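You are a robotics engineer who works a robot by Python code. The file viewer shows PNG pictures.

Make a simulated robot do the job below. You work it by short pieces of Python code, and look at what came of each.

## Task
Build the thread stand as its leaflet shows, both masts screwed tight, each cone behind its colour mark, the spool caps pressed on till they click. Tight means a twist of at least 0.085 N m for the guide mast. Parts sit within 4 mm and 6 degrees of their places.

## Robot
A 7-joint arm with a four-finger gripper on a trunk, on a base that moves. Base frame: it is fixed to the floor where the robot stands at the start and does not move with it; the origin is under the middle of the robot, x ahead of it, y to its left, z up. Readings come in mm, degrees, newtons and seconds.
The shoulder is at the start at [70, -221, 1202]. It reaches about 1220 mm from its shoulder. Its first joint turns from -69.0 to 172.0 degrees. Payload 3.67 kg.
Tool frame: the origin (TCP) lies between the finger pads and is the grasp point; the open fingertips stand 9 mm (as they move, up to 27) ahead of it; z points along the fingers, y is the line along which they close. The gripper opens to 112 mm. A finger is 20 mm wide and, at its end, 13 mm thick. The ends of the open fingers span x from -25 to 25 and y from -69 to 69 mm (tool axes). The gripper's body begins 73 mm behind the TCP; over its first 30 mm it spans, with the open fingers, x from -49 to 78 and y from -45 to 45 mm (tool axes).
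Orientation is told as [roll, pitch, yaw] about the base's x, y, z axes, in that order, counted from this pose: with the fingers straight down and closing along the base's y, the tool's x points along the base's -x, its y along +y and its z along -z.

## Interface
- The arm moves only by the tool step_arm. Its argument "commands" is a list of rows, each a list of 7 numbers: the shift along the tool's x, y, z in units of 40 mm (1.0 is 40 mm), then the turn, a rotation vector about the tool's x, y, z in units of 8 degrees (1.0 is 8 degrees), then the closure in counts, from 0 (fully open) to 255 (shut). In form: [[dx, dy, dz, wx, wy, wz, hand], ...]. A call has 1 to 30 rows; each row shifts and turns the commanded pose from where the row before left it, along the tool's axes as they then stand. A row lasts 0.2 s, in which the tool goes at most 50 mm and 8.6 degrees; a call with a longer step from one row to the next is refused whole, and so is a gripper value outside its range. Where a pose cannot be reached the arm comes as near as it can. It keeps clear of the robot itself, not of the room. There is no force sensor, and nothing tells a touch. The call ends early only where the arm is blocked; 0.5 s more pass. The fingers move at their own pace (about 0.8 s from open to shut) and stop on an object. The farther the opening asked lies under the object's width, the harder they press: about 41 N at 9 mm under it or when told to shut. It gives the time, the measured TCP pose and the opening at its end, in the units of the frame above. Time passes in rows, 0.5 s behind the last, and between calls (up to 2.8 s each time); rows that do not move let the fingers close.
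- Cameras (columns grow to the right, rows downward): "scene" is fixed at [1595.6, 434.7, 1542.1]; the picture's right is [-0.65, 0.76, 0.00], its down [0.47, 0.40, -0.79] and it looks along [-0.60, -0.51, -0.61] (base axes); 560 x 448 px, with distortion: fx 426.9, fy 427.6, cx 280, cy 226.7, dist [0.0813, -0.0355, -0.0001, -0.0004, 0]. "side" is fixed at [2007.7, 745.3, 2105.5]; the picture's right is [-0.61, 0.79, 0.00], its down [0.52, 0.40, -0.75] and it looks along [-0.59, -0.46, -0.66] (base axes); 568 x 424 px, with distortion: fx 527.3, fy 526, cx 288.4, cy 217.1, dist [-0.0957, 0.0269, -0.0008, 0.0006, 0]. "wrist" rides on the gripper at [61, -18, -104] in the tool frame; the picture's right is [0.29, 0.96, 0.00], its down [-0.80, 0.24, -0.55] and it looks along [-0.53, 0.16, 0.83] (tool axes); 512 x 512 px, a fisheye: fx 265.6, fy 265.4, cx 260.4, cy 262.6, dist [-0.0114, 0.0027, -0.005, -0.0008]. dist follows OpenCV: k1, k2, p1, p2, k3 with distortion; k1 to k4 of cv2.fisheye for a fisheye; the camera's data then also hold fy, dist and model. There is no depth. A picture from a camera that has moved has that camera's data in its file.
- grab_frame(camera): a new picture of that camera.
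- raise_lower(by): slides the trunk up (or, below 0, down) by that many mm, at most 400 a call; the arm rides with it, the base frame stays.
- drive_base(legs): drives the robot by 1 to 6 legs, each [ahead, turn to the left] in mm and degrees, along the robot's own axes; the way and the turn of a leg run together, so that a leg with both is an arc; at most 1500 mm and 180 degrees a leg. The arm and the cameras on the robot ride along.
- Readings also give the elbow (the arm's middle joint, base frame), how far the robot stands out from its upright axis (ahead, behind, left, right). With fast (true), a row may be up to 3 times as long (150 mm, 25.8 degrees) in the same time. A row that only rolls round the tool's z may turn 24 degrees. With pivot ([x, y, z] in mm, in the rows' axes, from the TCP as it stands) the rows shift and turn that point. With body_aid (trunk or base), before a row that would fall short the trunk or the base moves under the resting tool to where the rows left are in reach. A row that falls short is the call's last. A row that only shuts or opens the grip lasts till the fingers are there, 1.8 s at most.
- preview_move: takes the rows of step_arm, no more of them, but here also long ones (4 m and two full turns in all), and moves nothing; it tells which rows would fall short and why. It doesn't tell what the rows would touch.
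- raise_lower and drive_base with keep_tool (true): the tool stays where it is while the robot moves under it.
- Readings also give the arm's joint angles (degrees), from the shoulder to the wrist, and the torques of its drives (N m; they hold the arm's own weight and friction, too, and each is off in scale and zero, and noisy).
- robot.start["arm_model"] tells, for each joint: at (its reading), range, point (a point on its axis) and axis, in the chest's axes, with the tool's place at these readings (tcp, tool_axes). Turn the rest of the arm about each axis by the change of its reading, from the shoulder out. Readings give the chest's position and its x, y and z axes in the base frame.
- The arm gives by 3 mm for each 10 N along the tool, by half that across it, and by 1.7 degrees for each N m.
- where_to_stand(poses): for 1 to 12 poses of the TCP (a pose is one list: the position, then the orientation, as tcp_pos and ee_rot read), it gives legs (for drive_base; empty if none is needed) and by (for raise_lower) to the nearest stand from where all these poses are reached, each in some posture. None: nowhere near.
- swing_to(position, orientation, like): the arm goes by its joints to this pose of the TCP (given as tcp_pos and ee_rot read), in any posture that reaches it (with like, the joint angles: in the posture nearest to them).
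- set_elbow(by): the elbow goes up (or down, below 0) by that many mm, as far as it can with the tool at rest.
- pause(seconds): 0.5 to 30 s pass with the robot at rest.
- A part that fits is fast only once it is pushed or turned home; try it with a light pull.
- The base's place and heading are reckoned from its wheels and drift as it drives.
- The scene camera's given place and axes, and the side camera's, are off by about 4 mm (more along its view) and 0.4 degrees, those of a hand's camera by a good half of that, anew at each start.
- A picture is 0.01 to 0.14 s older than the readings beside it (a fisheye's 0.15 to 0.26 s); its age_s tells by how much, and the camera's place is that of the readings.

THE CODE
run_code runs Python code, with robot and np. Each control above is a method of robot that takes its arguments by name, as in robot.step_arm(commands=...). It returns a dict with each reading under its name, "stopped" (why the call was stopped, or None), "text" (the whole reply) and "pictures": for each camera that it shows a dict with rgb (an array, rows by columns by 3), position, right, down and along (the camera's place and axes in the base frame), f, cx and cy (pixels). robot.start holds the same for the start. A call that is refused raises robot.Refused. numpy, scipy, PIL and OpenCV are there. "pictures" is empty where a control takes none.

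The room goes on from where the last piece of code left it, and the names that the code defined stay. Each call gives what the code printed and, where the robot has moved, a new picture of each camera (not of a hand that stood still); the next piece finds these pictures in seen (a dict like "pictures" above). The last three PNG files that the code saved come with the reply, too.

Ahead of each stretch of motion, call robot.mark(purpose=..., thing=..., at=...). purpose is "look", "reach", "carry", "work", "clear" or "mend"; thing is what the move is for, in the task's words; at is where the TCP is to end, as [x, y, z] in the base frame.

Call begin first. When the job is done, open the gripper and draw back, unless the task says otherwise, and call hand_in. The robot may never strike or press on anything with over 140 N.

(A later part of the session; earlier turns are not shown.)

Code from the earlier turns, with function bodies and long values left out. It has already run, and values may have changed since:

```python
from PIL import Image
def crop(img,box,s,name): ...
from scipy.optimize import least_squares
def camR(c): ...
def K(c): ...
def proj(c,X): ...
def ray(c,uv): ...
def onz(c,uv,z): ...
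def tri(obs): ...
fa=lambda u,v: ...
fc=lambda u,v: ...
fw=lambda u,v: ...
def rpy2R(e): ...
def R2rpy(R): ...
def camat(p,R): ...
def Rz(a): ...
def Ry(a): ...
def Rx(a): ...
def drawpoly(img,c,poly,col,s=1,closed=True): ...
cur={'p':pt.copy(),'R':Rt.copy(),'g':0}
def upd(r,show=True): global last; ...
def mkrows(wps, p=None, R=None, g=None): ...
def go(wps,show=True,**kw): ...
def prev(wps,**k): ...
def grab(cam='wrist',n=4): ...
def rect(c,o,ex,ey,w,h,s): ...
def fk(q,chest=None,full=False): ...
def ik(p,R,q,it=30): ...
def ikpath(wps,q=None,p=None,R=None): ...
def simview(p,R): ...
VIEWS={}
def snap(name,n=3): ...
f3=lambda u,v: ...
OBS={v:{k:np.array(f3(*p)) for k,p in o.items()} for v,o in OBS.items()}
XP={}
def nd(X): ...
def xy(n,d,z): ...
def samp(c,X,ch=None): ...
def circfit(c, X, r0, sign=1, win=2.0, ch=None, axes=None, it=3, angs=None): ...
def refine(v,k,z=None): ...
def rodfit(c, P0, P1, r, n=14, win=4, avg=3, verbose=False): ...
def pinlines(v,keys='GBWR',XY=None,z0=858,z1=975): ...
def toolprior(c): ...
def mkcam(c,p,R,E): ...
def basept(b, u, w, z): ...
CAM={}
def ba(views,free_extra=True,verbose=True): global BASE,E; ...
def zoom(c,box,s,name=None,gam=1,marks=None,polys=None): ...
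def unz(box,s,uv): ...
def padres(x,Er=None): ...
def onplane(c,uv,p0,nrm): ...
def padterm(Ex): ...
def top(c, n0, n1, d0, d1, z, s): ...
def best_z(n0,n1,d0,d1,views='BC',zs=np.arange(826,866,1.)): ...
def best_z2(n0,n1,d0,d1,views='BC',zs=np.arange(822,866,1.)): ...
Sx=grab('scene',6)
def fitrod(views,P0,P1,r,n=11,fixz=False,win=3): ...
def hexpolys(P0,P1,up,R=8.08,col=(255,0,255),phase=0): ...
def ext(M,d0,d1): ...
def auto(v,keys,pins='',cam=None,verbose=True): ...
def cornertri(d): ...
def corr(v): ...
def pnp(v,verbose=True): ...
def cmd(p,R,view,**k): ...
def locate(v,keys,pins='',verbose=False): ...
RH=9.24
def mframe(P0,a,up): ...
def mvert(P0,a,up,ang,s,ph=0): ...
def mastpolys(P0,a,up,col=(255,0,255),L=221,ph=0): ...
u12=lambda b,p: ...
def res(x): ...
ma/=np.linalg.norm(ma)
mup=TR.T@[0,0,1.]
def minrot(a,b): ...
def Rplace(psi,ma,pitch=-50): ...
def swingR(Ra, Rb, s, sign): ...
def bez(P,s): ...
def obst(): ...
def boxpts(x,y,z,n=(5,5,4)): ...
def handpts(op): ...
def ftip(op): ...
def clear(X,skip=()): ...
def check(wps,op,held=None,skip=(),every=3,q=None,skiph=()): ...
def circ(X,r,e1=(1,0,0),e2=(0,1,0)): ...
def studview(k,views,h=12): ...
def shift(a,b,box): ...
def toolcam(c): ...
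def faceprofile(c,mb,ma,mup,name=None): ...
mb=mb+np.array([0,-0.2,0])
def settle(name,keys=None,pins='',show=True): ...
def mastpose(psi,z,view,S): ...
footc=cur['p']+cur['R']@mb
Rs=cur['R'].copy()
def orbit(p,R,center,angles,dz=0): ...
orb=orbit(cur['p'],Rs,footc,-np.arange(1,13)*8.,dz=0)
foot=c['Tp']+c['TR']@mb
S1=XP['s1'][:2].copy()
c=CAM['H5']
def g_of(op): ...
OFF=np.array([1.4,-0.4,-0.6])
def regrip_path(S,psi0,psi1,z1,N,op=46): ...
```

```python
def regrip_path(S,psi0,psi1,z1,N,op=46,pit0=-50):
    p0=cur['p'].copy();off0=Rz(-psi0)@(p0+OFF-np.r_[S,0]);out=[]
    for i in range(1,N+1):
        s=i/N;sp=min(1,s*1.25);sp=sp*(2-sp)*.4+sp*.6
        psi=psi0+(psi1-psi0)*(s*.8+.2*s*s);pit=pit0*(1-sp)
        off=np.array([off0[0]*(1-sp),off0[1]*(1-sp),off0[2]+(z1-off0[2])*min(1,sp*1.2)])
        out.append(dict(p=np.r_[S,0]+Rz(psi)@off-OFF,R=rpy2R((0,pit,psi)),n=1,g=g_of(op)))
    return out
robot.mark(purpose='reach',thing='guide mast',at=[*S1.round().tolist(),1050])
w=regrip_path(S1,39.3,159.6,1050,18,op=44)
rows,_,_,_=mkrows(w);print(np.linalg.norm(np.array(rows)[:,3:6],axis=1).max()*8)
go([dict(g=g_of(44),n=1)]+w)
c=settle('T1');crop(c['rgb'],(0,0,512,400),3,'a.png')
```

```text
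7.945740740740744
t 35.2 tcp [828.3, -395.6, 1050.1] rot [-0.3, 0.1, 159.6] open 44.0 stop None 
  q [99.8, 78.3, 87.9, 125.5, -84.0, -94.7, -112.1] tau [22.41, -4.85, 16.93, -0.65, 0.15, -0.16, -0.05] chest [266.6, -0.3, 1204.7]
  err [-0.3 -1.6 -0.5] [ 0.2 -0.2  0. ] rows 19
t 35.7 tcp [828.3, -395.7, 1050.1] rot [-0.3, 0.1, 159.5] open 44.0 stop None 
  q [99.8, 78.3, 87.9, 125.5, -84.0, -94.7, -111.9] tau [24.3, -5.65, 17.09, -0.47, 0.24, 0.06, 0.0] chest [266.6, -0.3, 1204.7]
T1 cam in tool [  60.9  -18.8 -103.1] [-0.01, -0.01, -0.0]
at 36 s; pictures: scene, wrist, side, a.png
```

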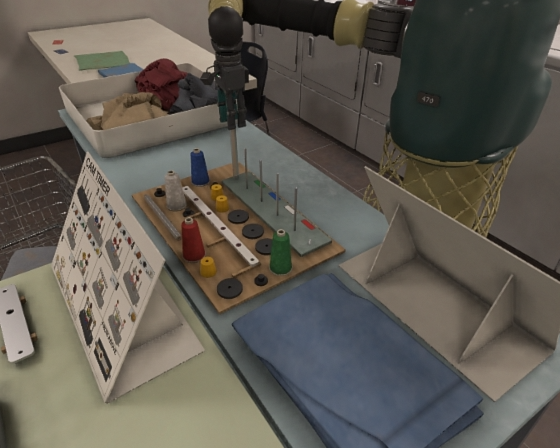

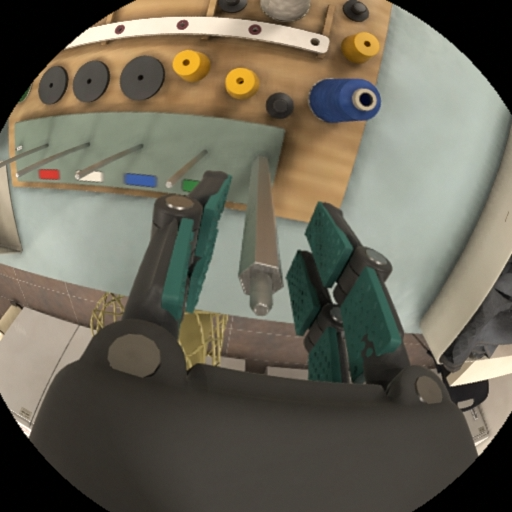

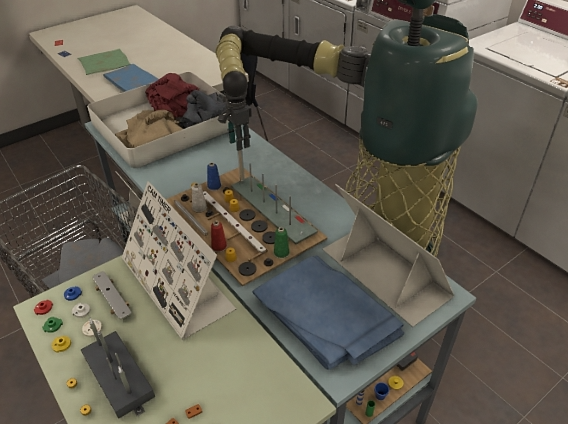

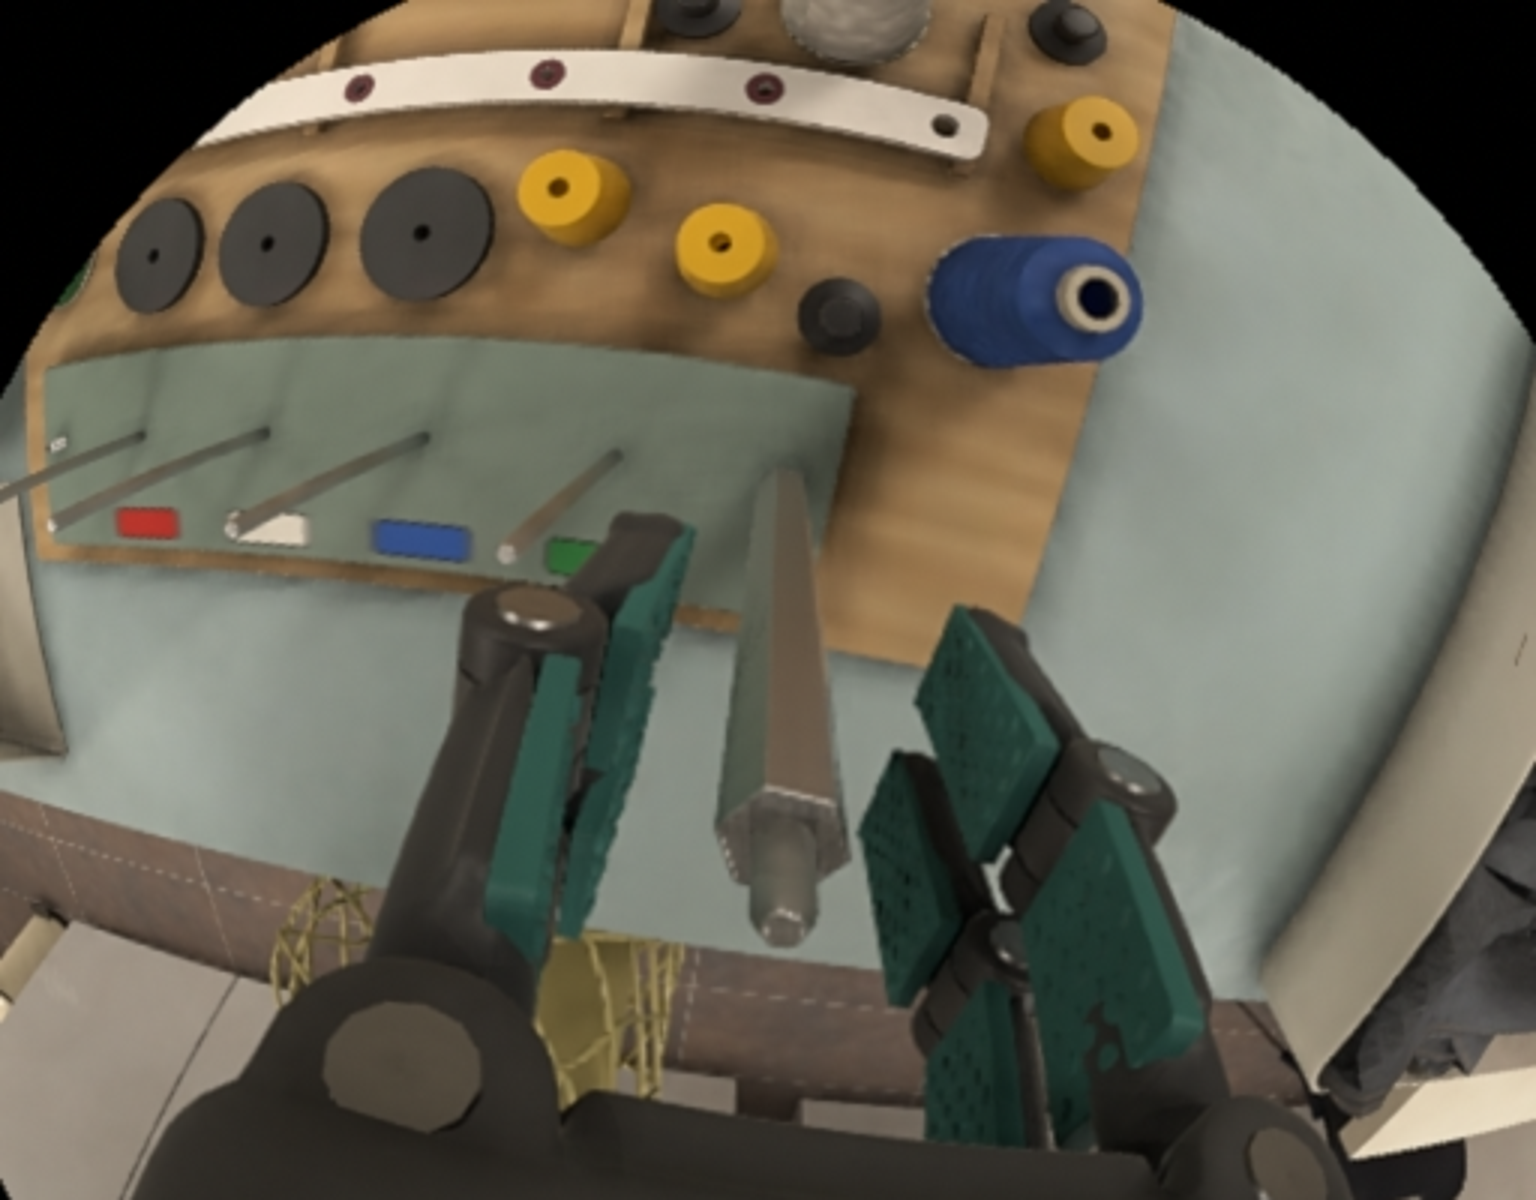

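```python
c=locate('T1',['d1','d2','d3','y1','y2','y4','e1','e2','e3','h1','cBlue'],'GBW')
ba(['A','B','C','D','G','H2','H4','H5','T1'],verbose=False);c=CAM['T1']
S1=XP['s1'][:2].copy()
def hexat(S,z,ph): 
    an=np.radians(np.arange(7)*60+ph);return np.c_[S[0]+RH*np.cos(an),S[1]+RH*np.sin(an),np.full(7,z)]
zoom(c,(225,245,295,325),13,'a.png',.8,polys=[(hexat(S1,1069,39.6+90),(255,0,255)),(circ([*S1,1085],2.4),(0,255,255))])
print(c['Tp'][:2]-S1)
```

```text
T1 true [ 901.1 -174.5 1049.9] [-0.38, 0.08, 159.56] dpose [-0.12, 0.19, 0.21, 0.08, -0.01, 0.07] sd [0.17, 0.22, 0.25, 0.06, 0.05, 0.03] true-cmd [ 0.1 -1.3 -0.7] 
   {'d1': (0.1, 0.1), 'd2': (0.0, -0.0), 'd3': (-0.1, -0.1), 'y1': (0.0, 0.1), 'y2': (-0.1, -0.0), 'y4': (-0.0, -0.2), 'e1': (0.0, 0.0), 'e2': (-0.1, -0.1), 'e3': (-0.1, 0.0), 'h1': (-0.0, 0.2), 'cBlue': (-0.2, -0.1), 'LG': -0.09, 'LB': 0.01, 'LW': 0.05}
E [-0.71, -0.89, 5.41, -0.16, 0.1, -0.08] sd [0.15, 0.17, 0.19, 0.05, 0.04, 0.06]
base [876.88, -215.38, -14.64] [843.9 976.4 852.1  43.8] sd [0.3, 0.27, 0.06, 0.46, 0.38, 1.33, 0.2] {'c': np.float64(941.5), 'd': np.float64(838.3), 'e': np.float64(847.4), 'y': np.float64(866.4)}
A dpose [-0.45, 0.03, 0.21, 0.09, -0.08, 0.01] true-cmd [ 1.6 -0.2 -2. ] [0.06, -0.1, 0.32]
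B dpose [-0.13, -0.35, 0.34, 0.08, -0.02, -0.04] true-cmd [ 2.  -1.4  0.7] [0.32, -0.05, 0.07]
C dpose [1.38, -0.15, -0.05, -0.0, 0.02, -0.04] true-cmd [ 2.8 -0.1 -0.3] [0.15, -0.16, 0.24]
D dpose [0.04, 0.33, 0.54, 0.01, -0.02, -0.01] true-cmd [ 0.7 -0.8 -0.2] [0.16, -0.04, 0.11]
G dpose [-0.84, -0.35, -0.55, -0.02, 0.03, -0.01] true-cmd [ 1.4  1.  -1. ] [0.05, -0.18, 0.06]
H2 dpose [0.65, -0.12, -0.01, 0.01, -0.04, -0.06] true-cmd [ 1.6 -0.6 -1. ] [0.23, 0.02, -0.11]
H4 dpose [0.74, 0.39, -0.29, 0.03, -0.03, 0.02] true-cmd [ 2.2 -1.2  3.5] [0.14, -0.15, -0.25]
H5 dpose [-1.2, 0.05, -0.63, 0.01, 0.04, 0.06] true-cmd [ 0.9 -0.6  2.8] [0.15, -0.63, 0.27]
T1 dpose [-0.04, 0.18, 0.37, 0.07, 0.0, 0.04] true-cmd [-0.2 -1.3 -0.6] [0.32, -0.19, -0.06]
[-1.7 -0.9]
at 36 s; pictures: a.png
```

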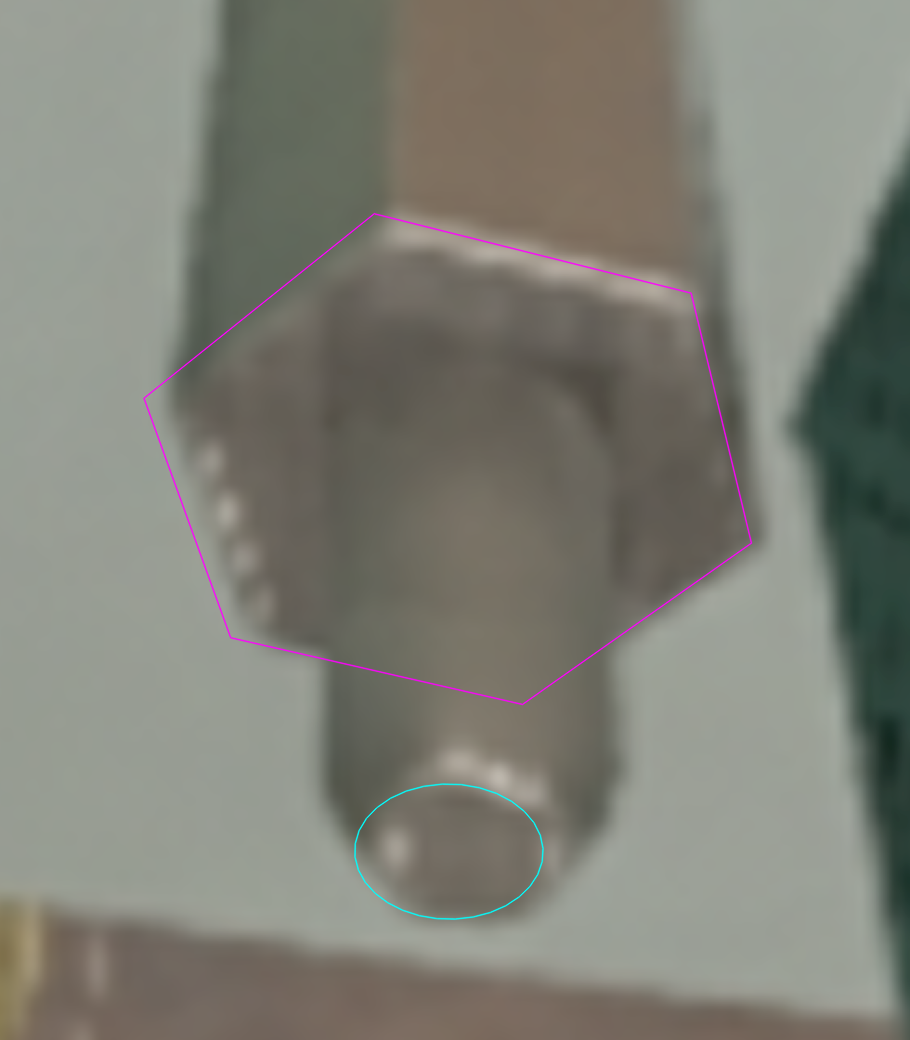

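```python
def roll(deg,step=22,dz=0,g=None):
    n=int(np.ceil(abs(deg)/step));out=[];p=cur['p'].copy();R=cur['R'].copy()
    return n
def rolls(p,R,deg,step=22,dz=0,g=None):
    n=int(np.ceil(abs(deg)/step))
    return [dict(p=p+[0,0,dz*i/n],R=R@Rz(deg*i/n),n=1,**({} if g is None else {'g':g})) for i in range(1,n+1)]
pT=cur['p']+np.r_[S1-CAM['T1']['Tp'][:2],0]*0.9;RT=cur['R'].copy()
robot.mark(purpose='work',thing='guide mast',at=[*S1.round().tolist(),1049])
w=[dict(p=pT,n=1),dict(g=g_of(11),n=1)]
try:
    go(w+rolls(pT,RT,275,dz=-1.5))
except robot.Refused as e:
    print('refused',e)
    go(w+[dict(p=pT+[0,0,-1.2],n=1)]+rolls(pT+[0,0,-1.2],RT,275))
c=settle('T2');crop(c['rgb'],(0,0,512,400),3,'a.png')
```

```text
t 39.3 tcp [831.6, -395.3, 1049.3] rot [0.2, 0.1, -115.8] open 12.5 stop None 
  q [101.9, 78.0, 85.2, 125.3, -84.1, -94.0, 163.2] tau [23.14, -8.3, 18.5, -1.52, -0.16, 0.38, -0.11] chest [267.1, -1.2, 1206.8]
  err [ 1.5 -2.1  0.2] [ 0.  -0.2 -0.4] rows 15
t 39.8 tcp [831.6, -395.2, 1049.3] rot [0.2, 0.2, -115.7] open 12.5 stop None 
  q [101.9, 78.0, 85.2, 125.3, -84.1, -93.9, 163.1] tau [23.56, -7.9, 18.42, -1.4, 0.0, 0.67, 0.0] chest [267.1, -1.2, 1206.8]
T2 cam in tool [  59.6  -19.6 -104.2] [0.21, -0.03, -0.23]
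at 40 s; pictures: scene, wrist, side, a.png
```

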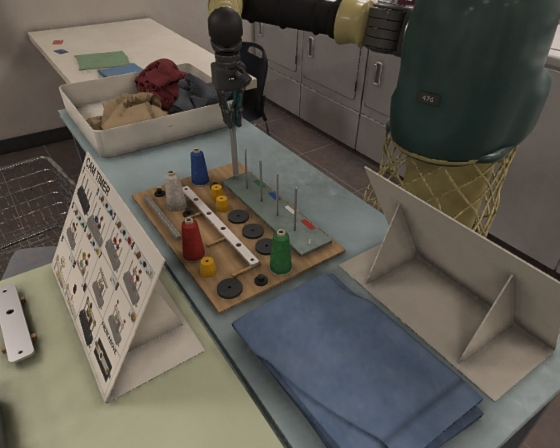

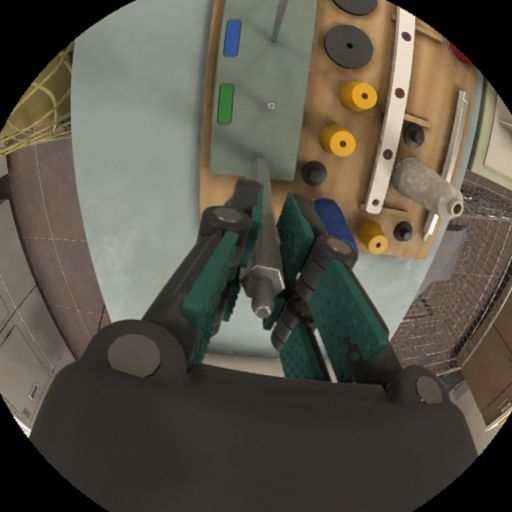

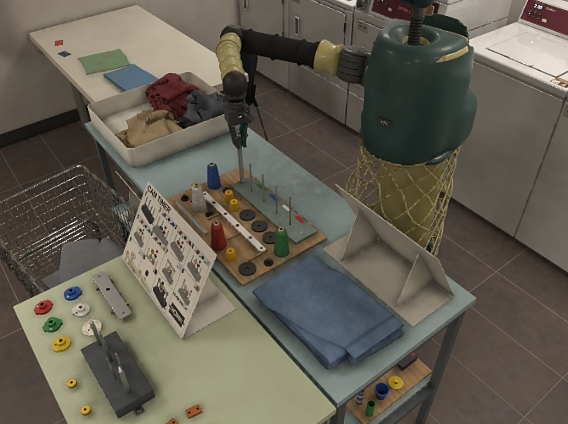

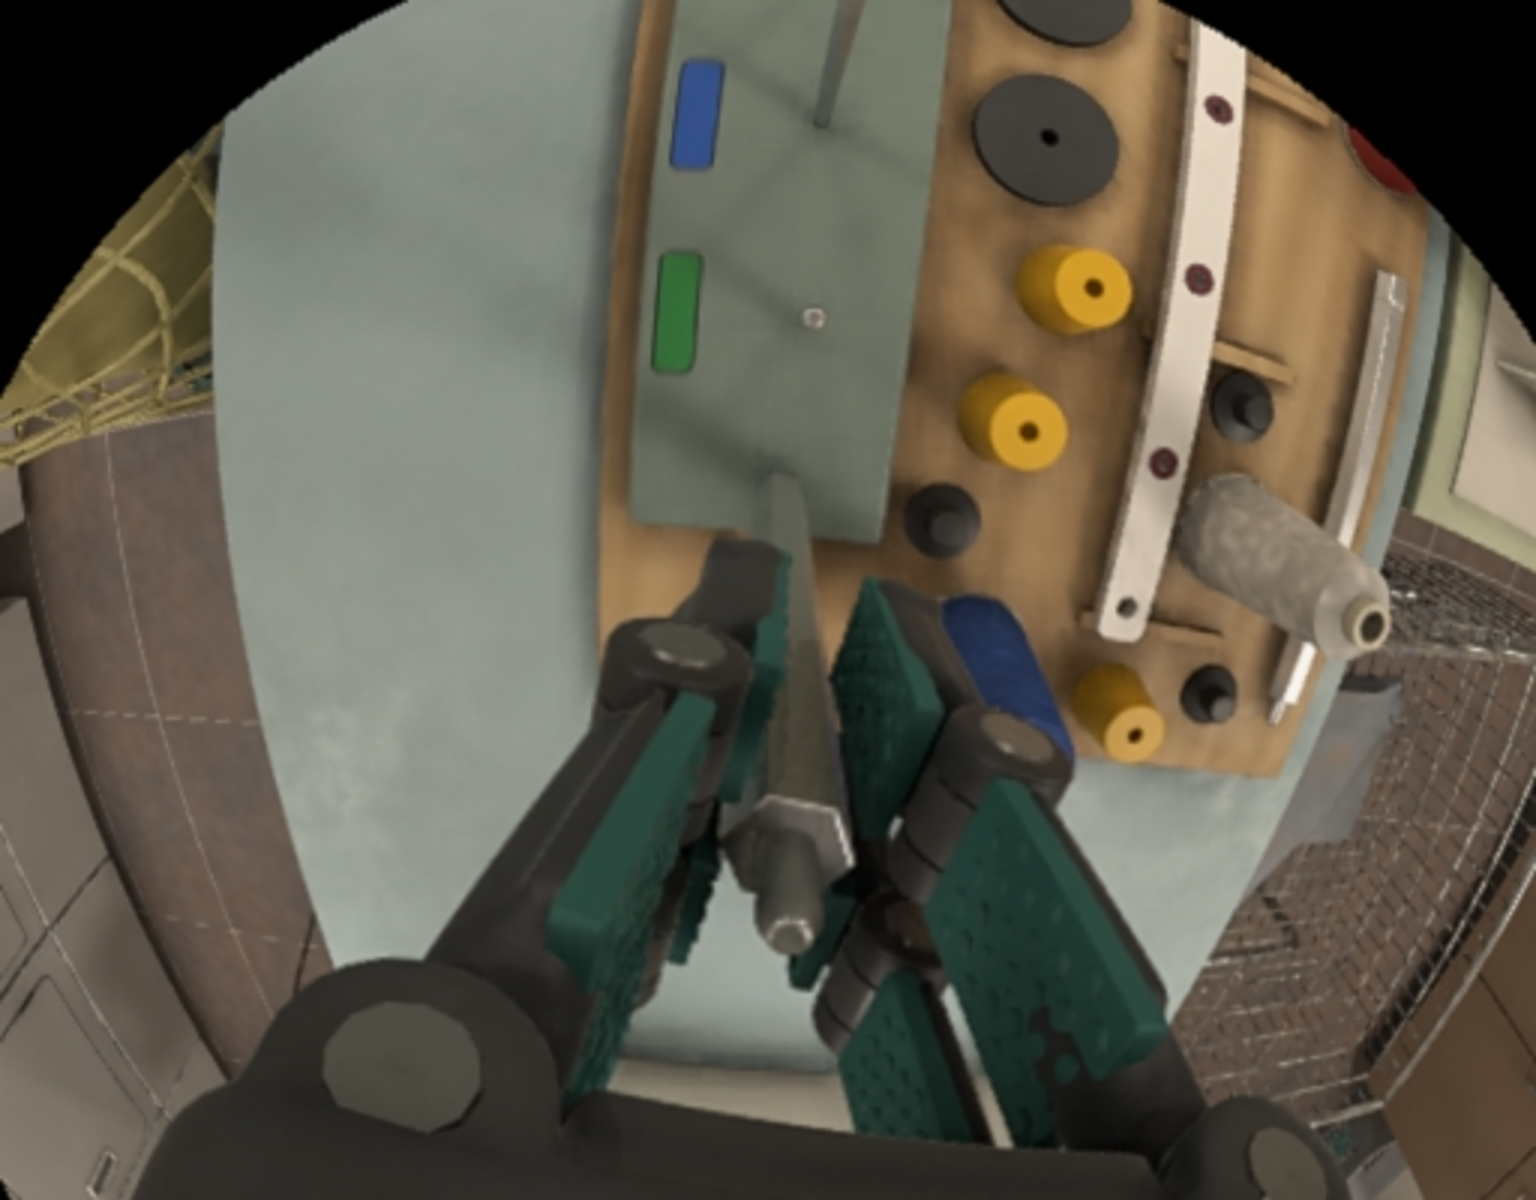

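```python
c=locate('T2',['d1','y1','y2','y4','e1','e2','e3','h1','cWhite'],'B')
def hexfit(v,S,z,ph,edges=None,show=True):
    # fit the top hexagon's outline: centre x,y, height z, phase
    c=CAM[v];x=np.array([S[0],S[1],z,ph],float)
    for it in range(3):
        V=hexat(x[:2],x[2],x[3]);obs=[]
        for i in range(6):
            a,b=V[i],V[i+1];nrm=(a+b)/2-np.r_[x[:2],x[2]];nrm/=np.linalg.norm(nrm)
            tl=c['TR'].T@nrm;ang=round(np.degrees(np.arctan2(tl[1],tl[0]))/60)%6
            if ang==3: continue
            for s in(.25,.5,.75):
                t=np.arange(-1.2,1.21,.03);G=0
                for ch in((1,0,0),(0,1,0),(0,0,1)):
                    I=np.mean([samp(c,a+(b-a)*ss+t[:,None]*nrm,ch) for ss in(s-.1,s,s+.1)],0);G=G+np.gradient(I)**2
                G=G*np.exp(-(t/1.5)**2)
                obs.append((i,proj(c,a+(b-a)*s+t[np.argmax(G)]*nrm)[0]))
        def res(x):
            V=hexat(x[:2],x[2],x[3]);r=[]
            for i,uv in obs:
                nr=np.cross(V[i]-c['position'],V[i+1]-c['position']);r.append(ray(c,uv)[0]@nr/np.linalg.norm(nr)*265)
            return np.r_[np.array(r)/.4,(x[:2]-S)/.5]
        s=least_squares(res,x,loss='cauchy');x=s.x
    if show: print(v,'hex',(x[:2]-S).round(2).tolist(),'z',round(x[2],2),'ph',round(x[3],1),'ph-hand',round((x[3]-R2rpy(c['TR'])[2]-90+30)%60-30,1))
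    return x
ims=[]
for v in('T1','T2'):
    x=hexfit(v,S1,1068.5,R2rpy(CAM[v]['TR'])[2]+90)
    ims.append(zoom(CAM[v],(228,250,295,325),11,None,.8,polys=[(hexat(x[:2],x[2],x[3]),(255,0,255)),(circ([*x[:2],x[2]+16],2.4),(0,255,255))]))
Image.fromarray(np.hstack(ims)).save('a.png')
```

```text
T2 true [ 902.9 -173.5 1049.7] [0.13, 0.27, -115.48] dpose [-0.35, 0.5, 0.46, -0.02, -0.02, 0.13] sd [0.2, 0.33, 0.3, 0.07, 0.07, 0.05] true-cmd [ 0.6 -1.5  0.6] 
   {'d1': (-0.0, -0.0), 'y1': (0.3, -0.1), 'y2': (0.1, 0.0), 'y4': (0.0, -0.0), 'e1': (-0.0, -0.0), 'e2': (-0.1, 0.1), 'e3': (0.0, 0.0), 'h1': (-0.1, 0.1), 'cWhite': (0.0, 0.0), 'LB': -0.05}
T1 hex [0.14, -0.56] z 1069.14 ph 250.3 ph-hand 0.8
T2 hex [-0.01, -2.16] z 1066.1 ph -21.8 ph-hand 3.7
at 40 s; pictures: a.png
```

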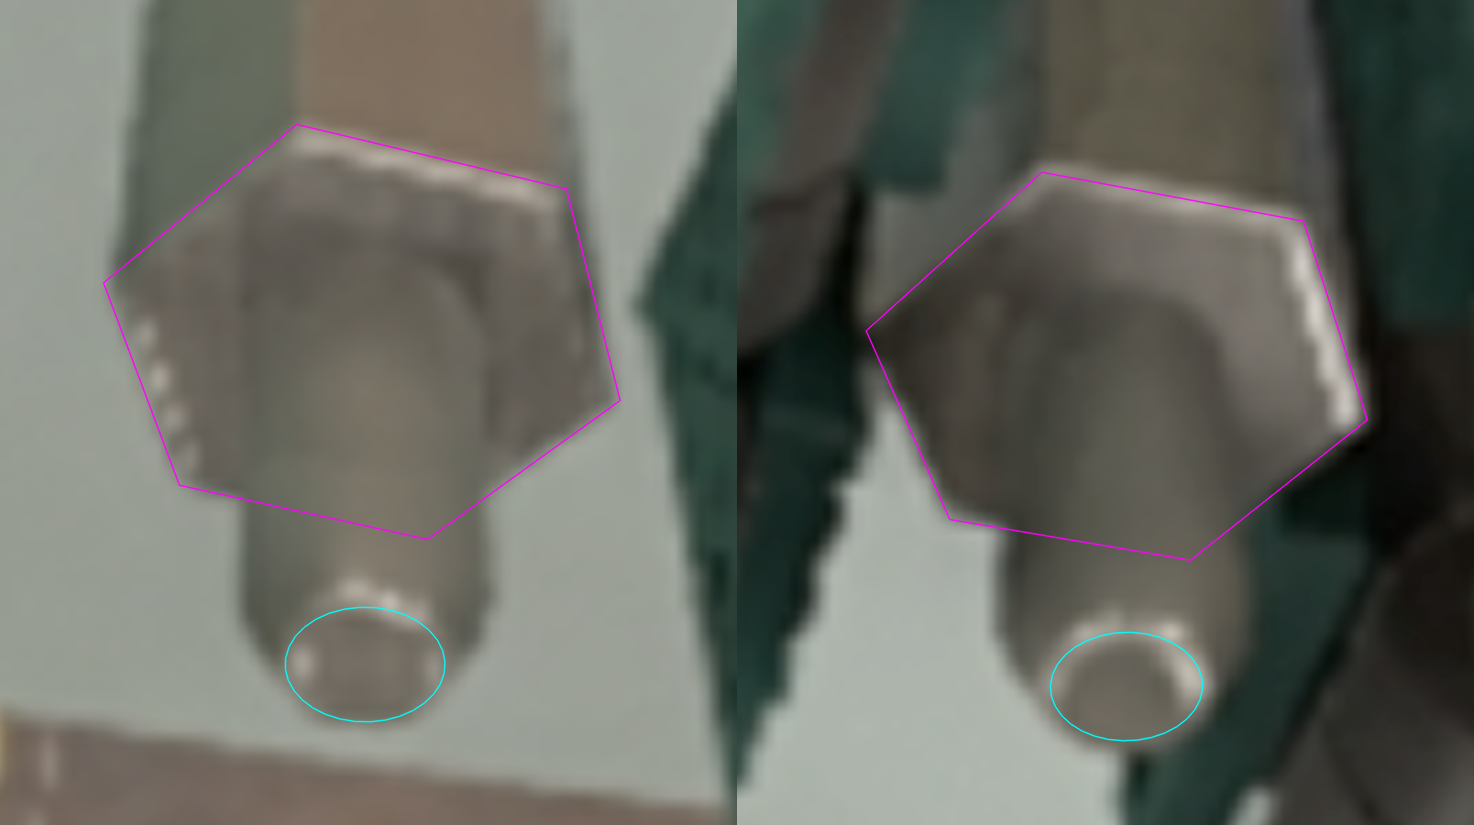

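```python
robot.mark(purpose='work',thing='guide mast',at=[*S1.round().tolist(),1049])
go([dict(g=g_of(28),n=1)]+rolls(cur['p'],cur['R'],-300,step=23.5))
c=settle('T3',['d1','d2','y1','y2','y4','e1','e2','h1','cBlue'],'GB')
x=hexfit('T3',S1,1068,R2rpy(c['TR'])[2]+90)
ims=[zoom(c,(228,250,295,325),11,None,.8,polys=[(hexat(x[:2],x[2],x[3]),(255,0,255)),(circ([*x[:2],x[2]+16],2.4),(0,255,255))]),
zoom(c,(228,250,295,325),11,None,.8,polys=[(hexat(S1,1069,x[3]),(255,0,255))])]
Image.fromarray(np.hstack(ims)).save('a.png')
```

```text
t 43.4 tcp [830.3, -394.5, 1050.2] rot [-0.2, 0.3, -175.3] open 28.6 stop None 
  q [101.3, 78.0, 86.1, 125.3, -84.0, -94.3, -137.1] tau [24.06, -5.74, 18.81, -0.62, 0.11, -0.06, -0.02] chest [267.1, -0.8, 1204.5]
  err [ 0.2 -1.3  1.1] [ 0.2 -0.3  0.1] rows 14
t 43.9 tcp [830.7, -394.2, 1049.6] rot [-0.2, 0.2, -175.3] open 28.6 stop None 
  q [101.3, 78.0, 86.1, 125.3, -84.0, -94.2, -137.0] tau [22.81, -6.89, 18.52, -2.94, 0.1, 0.01, 0.01] chest [267.1, -1.0, 1204.5]
T3 cam in tool [  60.8  -18.8 -102.4] [0.03, -0.18, 0.02]
T3 true [ 902.8 -171.9 1048.9] [-0.23, 0.15, -175.33] dpose [-0.01, 0.51, 0.12, -0.04, 0.04, 0.03] sd [0.18, 0.2, 0.24, 0.05, 0.06, 0.03] true-cmd [ 0.5  0.1 -0.2] 
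   {'d1': (0.1, 0.0), 'd2': (-0.1, -0.0), 'y1': (0.0, -0.1), 'y2': (0.1, -0.1), 'y4': (0.0, 0.0), 'e1': (0.0, 0.0), 'e2': (-0.1, 0.1), 'h1': (0.0, 0.1), 'cBlue': (-0.0, -0.0), 'LG': 0.03, 'LB': -0.03}
T3 hex [-0.7, -0.84] z 1066.55 ph -79.9 ph-hand 5.5
at 44 s; pictures: scene, wrist, side, a.png
```

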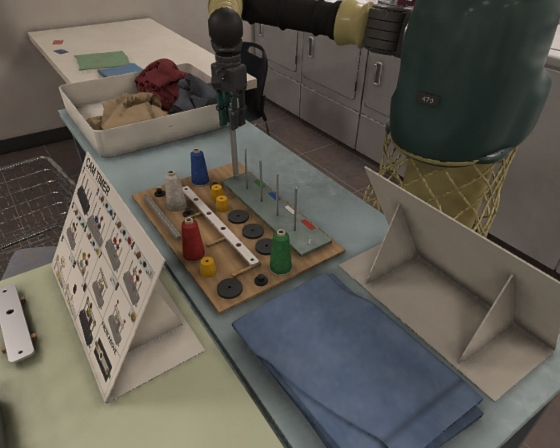

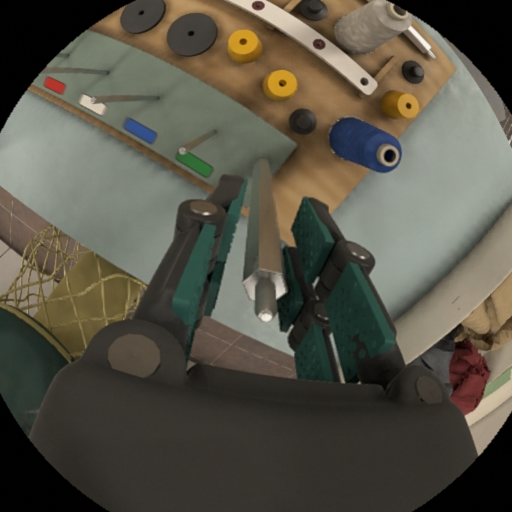

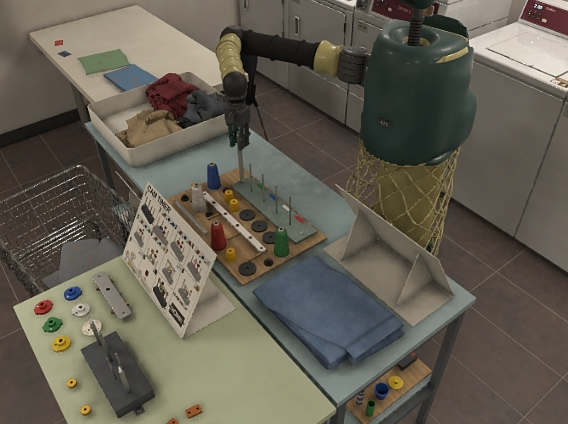

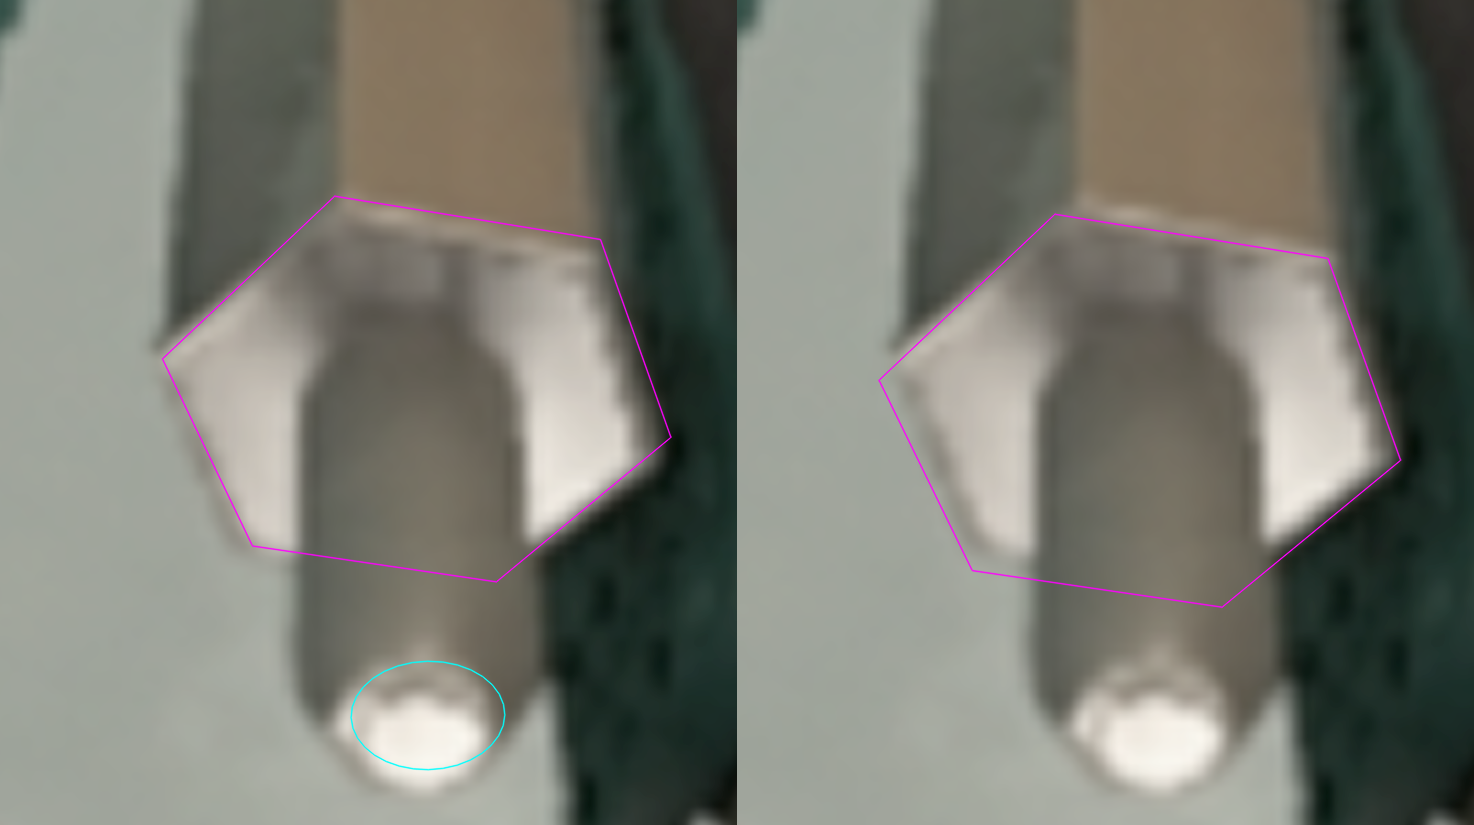

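```python
def sweep(deg,op=11,dz=-1.5,step=23.5,pre=()):
    go(list(pre)+[dict(g=g_of(op),n=1)]+rolls(cur['p'] if not pre else pre[-1]['p'],cur['R'],deg,step=step,dz=dz))
def back(deg,op=28):
    go([dict(g=g_of(op),n=1)]+rolls(cur['p'],cur['R'],-deg,step=23.5))
robot.mark(purpose='work',thing='guide mast',at=[*S1.round().tolist(),1047])
sweep(300)
c=settle('T4',['d1','y1','y2','y4','e1','e2','e3','h1','cWhite'],'B')
x=hexfit('T4',S1,1066.5,R2rpy(c['TR'])[2]+90)
ims=[zoom(c,(228,250,295,325),11,None,.8,polys=[(hexat(S1,1066.5,x[3]),(255,0,255))]),zoom(CAM['T2'],(228,250,295,325),11,None,.8,polys=[(hexat(S1,1068,x[3]),(255,0,255))])]
Image.fromarray(np.hstack(ims)).save('a.png')
```

```text
t 47.5 tcp [831.9, -394.0, 1048.6] rot [0.2, 0.1, -115.5] open 12.1 stop None 
  q [101.2, 78.0, 85.5, 125.4, -84.6, -93.8, 163.1] tau [23.4, -6.78, 18.96, -0.38, 0.39, 0.94, 0.05] chest [265.7, -1.2, 1207.6]
  err [ 1.8 -0.8  1. ] [ 0.  -0.2 -0.1] rows 14
t 48.0 tcp [831.9, -394.0, 1048.6] rot [0.2, 0.1, -115.5] open 12.1 stop None 
  q [101.2, 78.0, 85.5, 125.4, -84.6, -93.8, 163.1] tau [22.72, -8.34, 17.63, -0.42, 0.23, 0.84, -0.15] chest [265.9, -1.4, 1207.5]
T4 cam in tool [  58.7  -19.6 -102.1] [0.12, 0.02, -0.11]
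T4 true [ 902.9 -173.3 1048.4] [0.21, 0.13, -115.37] dpose [-0.47, -0.06, 0.84, -0.05, -0.04, 0.08] sd [0.22, 0.32, 0.31, 0.07, 0.07, 0.05] true-cmd [ 0.6 -1.3  0.8] 
   {'d1': (-0.0, -0.0), 'y1': (0.2, -0.1), 'y2': (0.1, 0.0), 'y4': (0.0, 0.0), 'e1': (-0.0, 0.0), 'e2': (-0.1, 0.0), 'e3': (-0.0, 0.0), 'h1': (0.0, -0.1), 'cWhite': (-0.1, 0.1), 'LB': -0.06}
T4 hex [0.04, -1.54] z 1065.98 ph -20.2 ph-hand 5.2
at 48 s; pictures: scene, wrist, side, a.png
```

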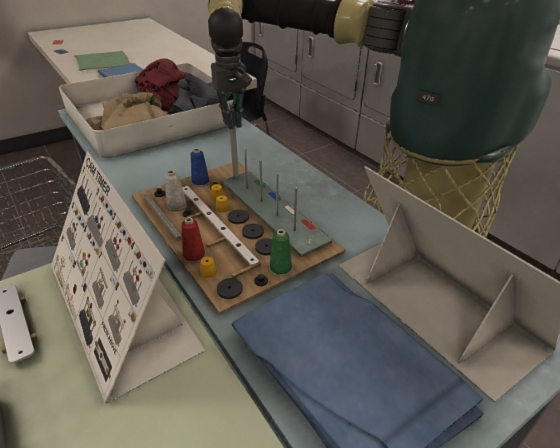

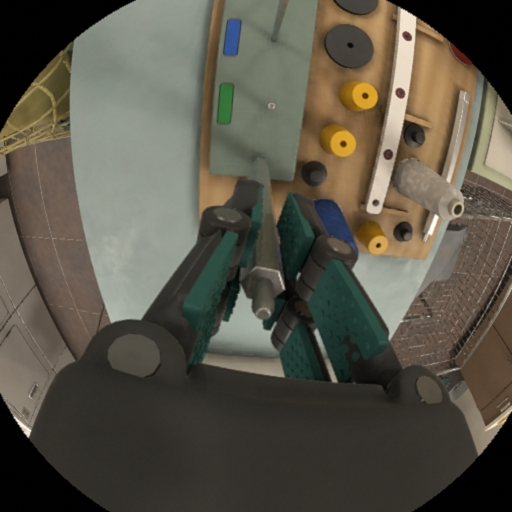

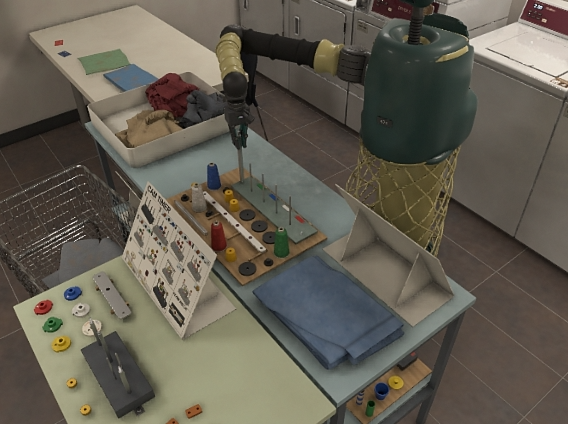

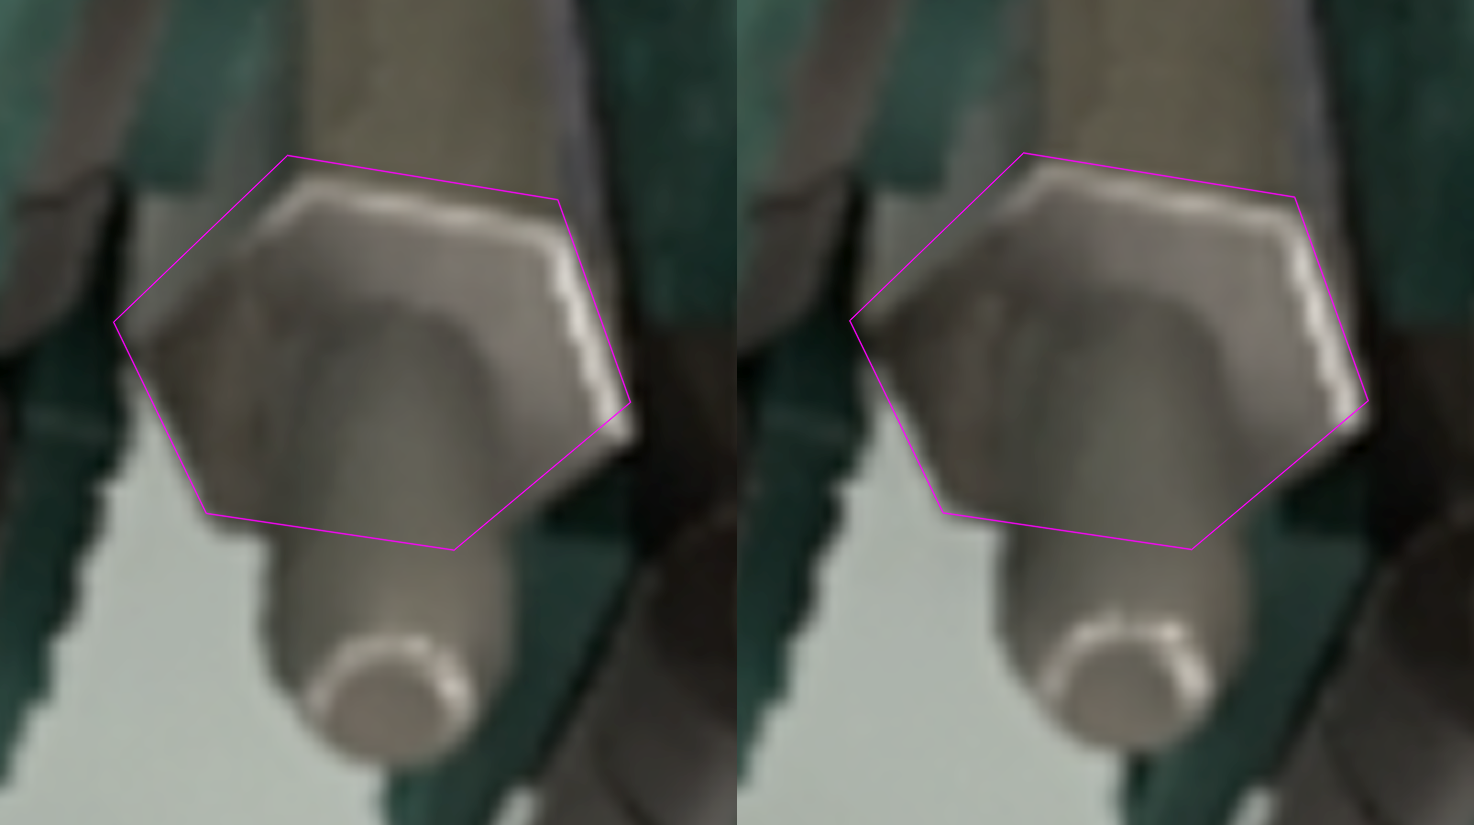

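```python
box=(228,250,295,325)
ims=[zoom(CAM[v],box,11,None,.8) for v in('T1','T2','T3','T4')]
Image.fromarray(np.vstack([np.hstack(ims[:2]),np.hstack(ims[2:])])).save('a.png')
for v in('T1','T2','T3','T4'):
    c=CAM[v];cT=toolcam(VIEWS[v])
    # peg silhouette and top rim
    out=[]
    for zz in(1066,1067,1068,1069,1070):
        S=c['Tp'][:2]+(c['TR'][:,2]*( (zz+15-c['Tp'][2])/c['TR'][2,2]))[:2] if v in('T2','T4') else S1
        out.append(proj(c,[*S,zz+16])[0].round(1).tolist())
    print(v,out)
Sx2=grab('scene',8)
Image.fromarray(np.hstack([zoom(x,(220,150,255,195),18,None,.8) for x in(Sx,Sx2)])).save('b.png')
Image.fromarray(np.hstack([zoom(CAM[v],(245,145,280,185),11,None,.8) for v in('T1','T2','T3','T4')])).save('c.png')
```

```text
T1 [[259.1, 304.0], [259.1, 306.0], [259.0, 308.0], [259.0, 310.1], [259.0, 312.2]]
T2 [[262.6, 308.3], [262.6, 310.3], [262.6, 312.4], [262.7, 314.4], [262.7, 316.6]]
T3 [[264.9, 311.5], [264.9, 313.6], [265.0, 315.6], [265.0, 317.7], [265.0, 319.8]]
T4 [[262.6, 311.0], [262.6, 313.0], [262.7, 315.1], [262.7, 317.3], [262.7, 319.4]]
scene frame std 0.6906088 pos [array([1595.6,  434.7, 1542.1]), array([1595.6,  434.7, 1542.1])]
at 48 s; pictures: a.png, b.png, c.png
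```

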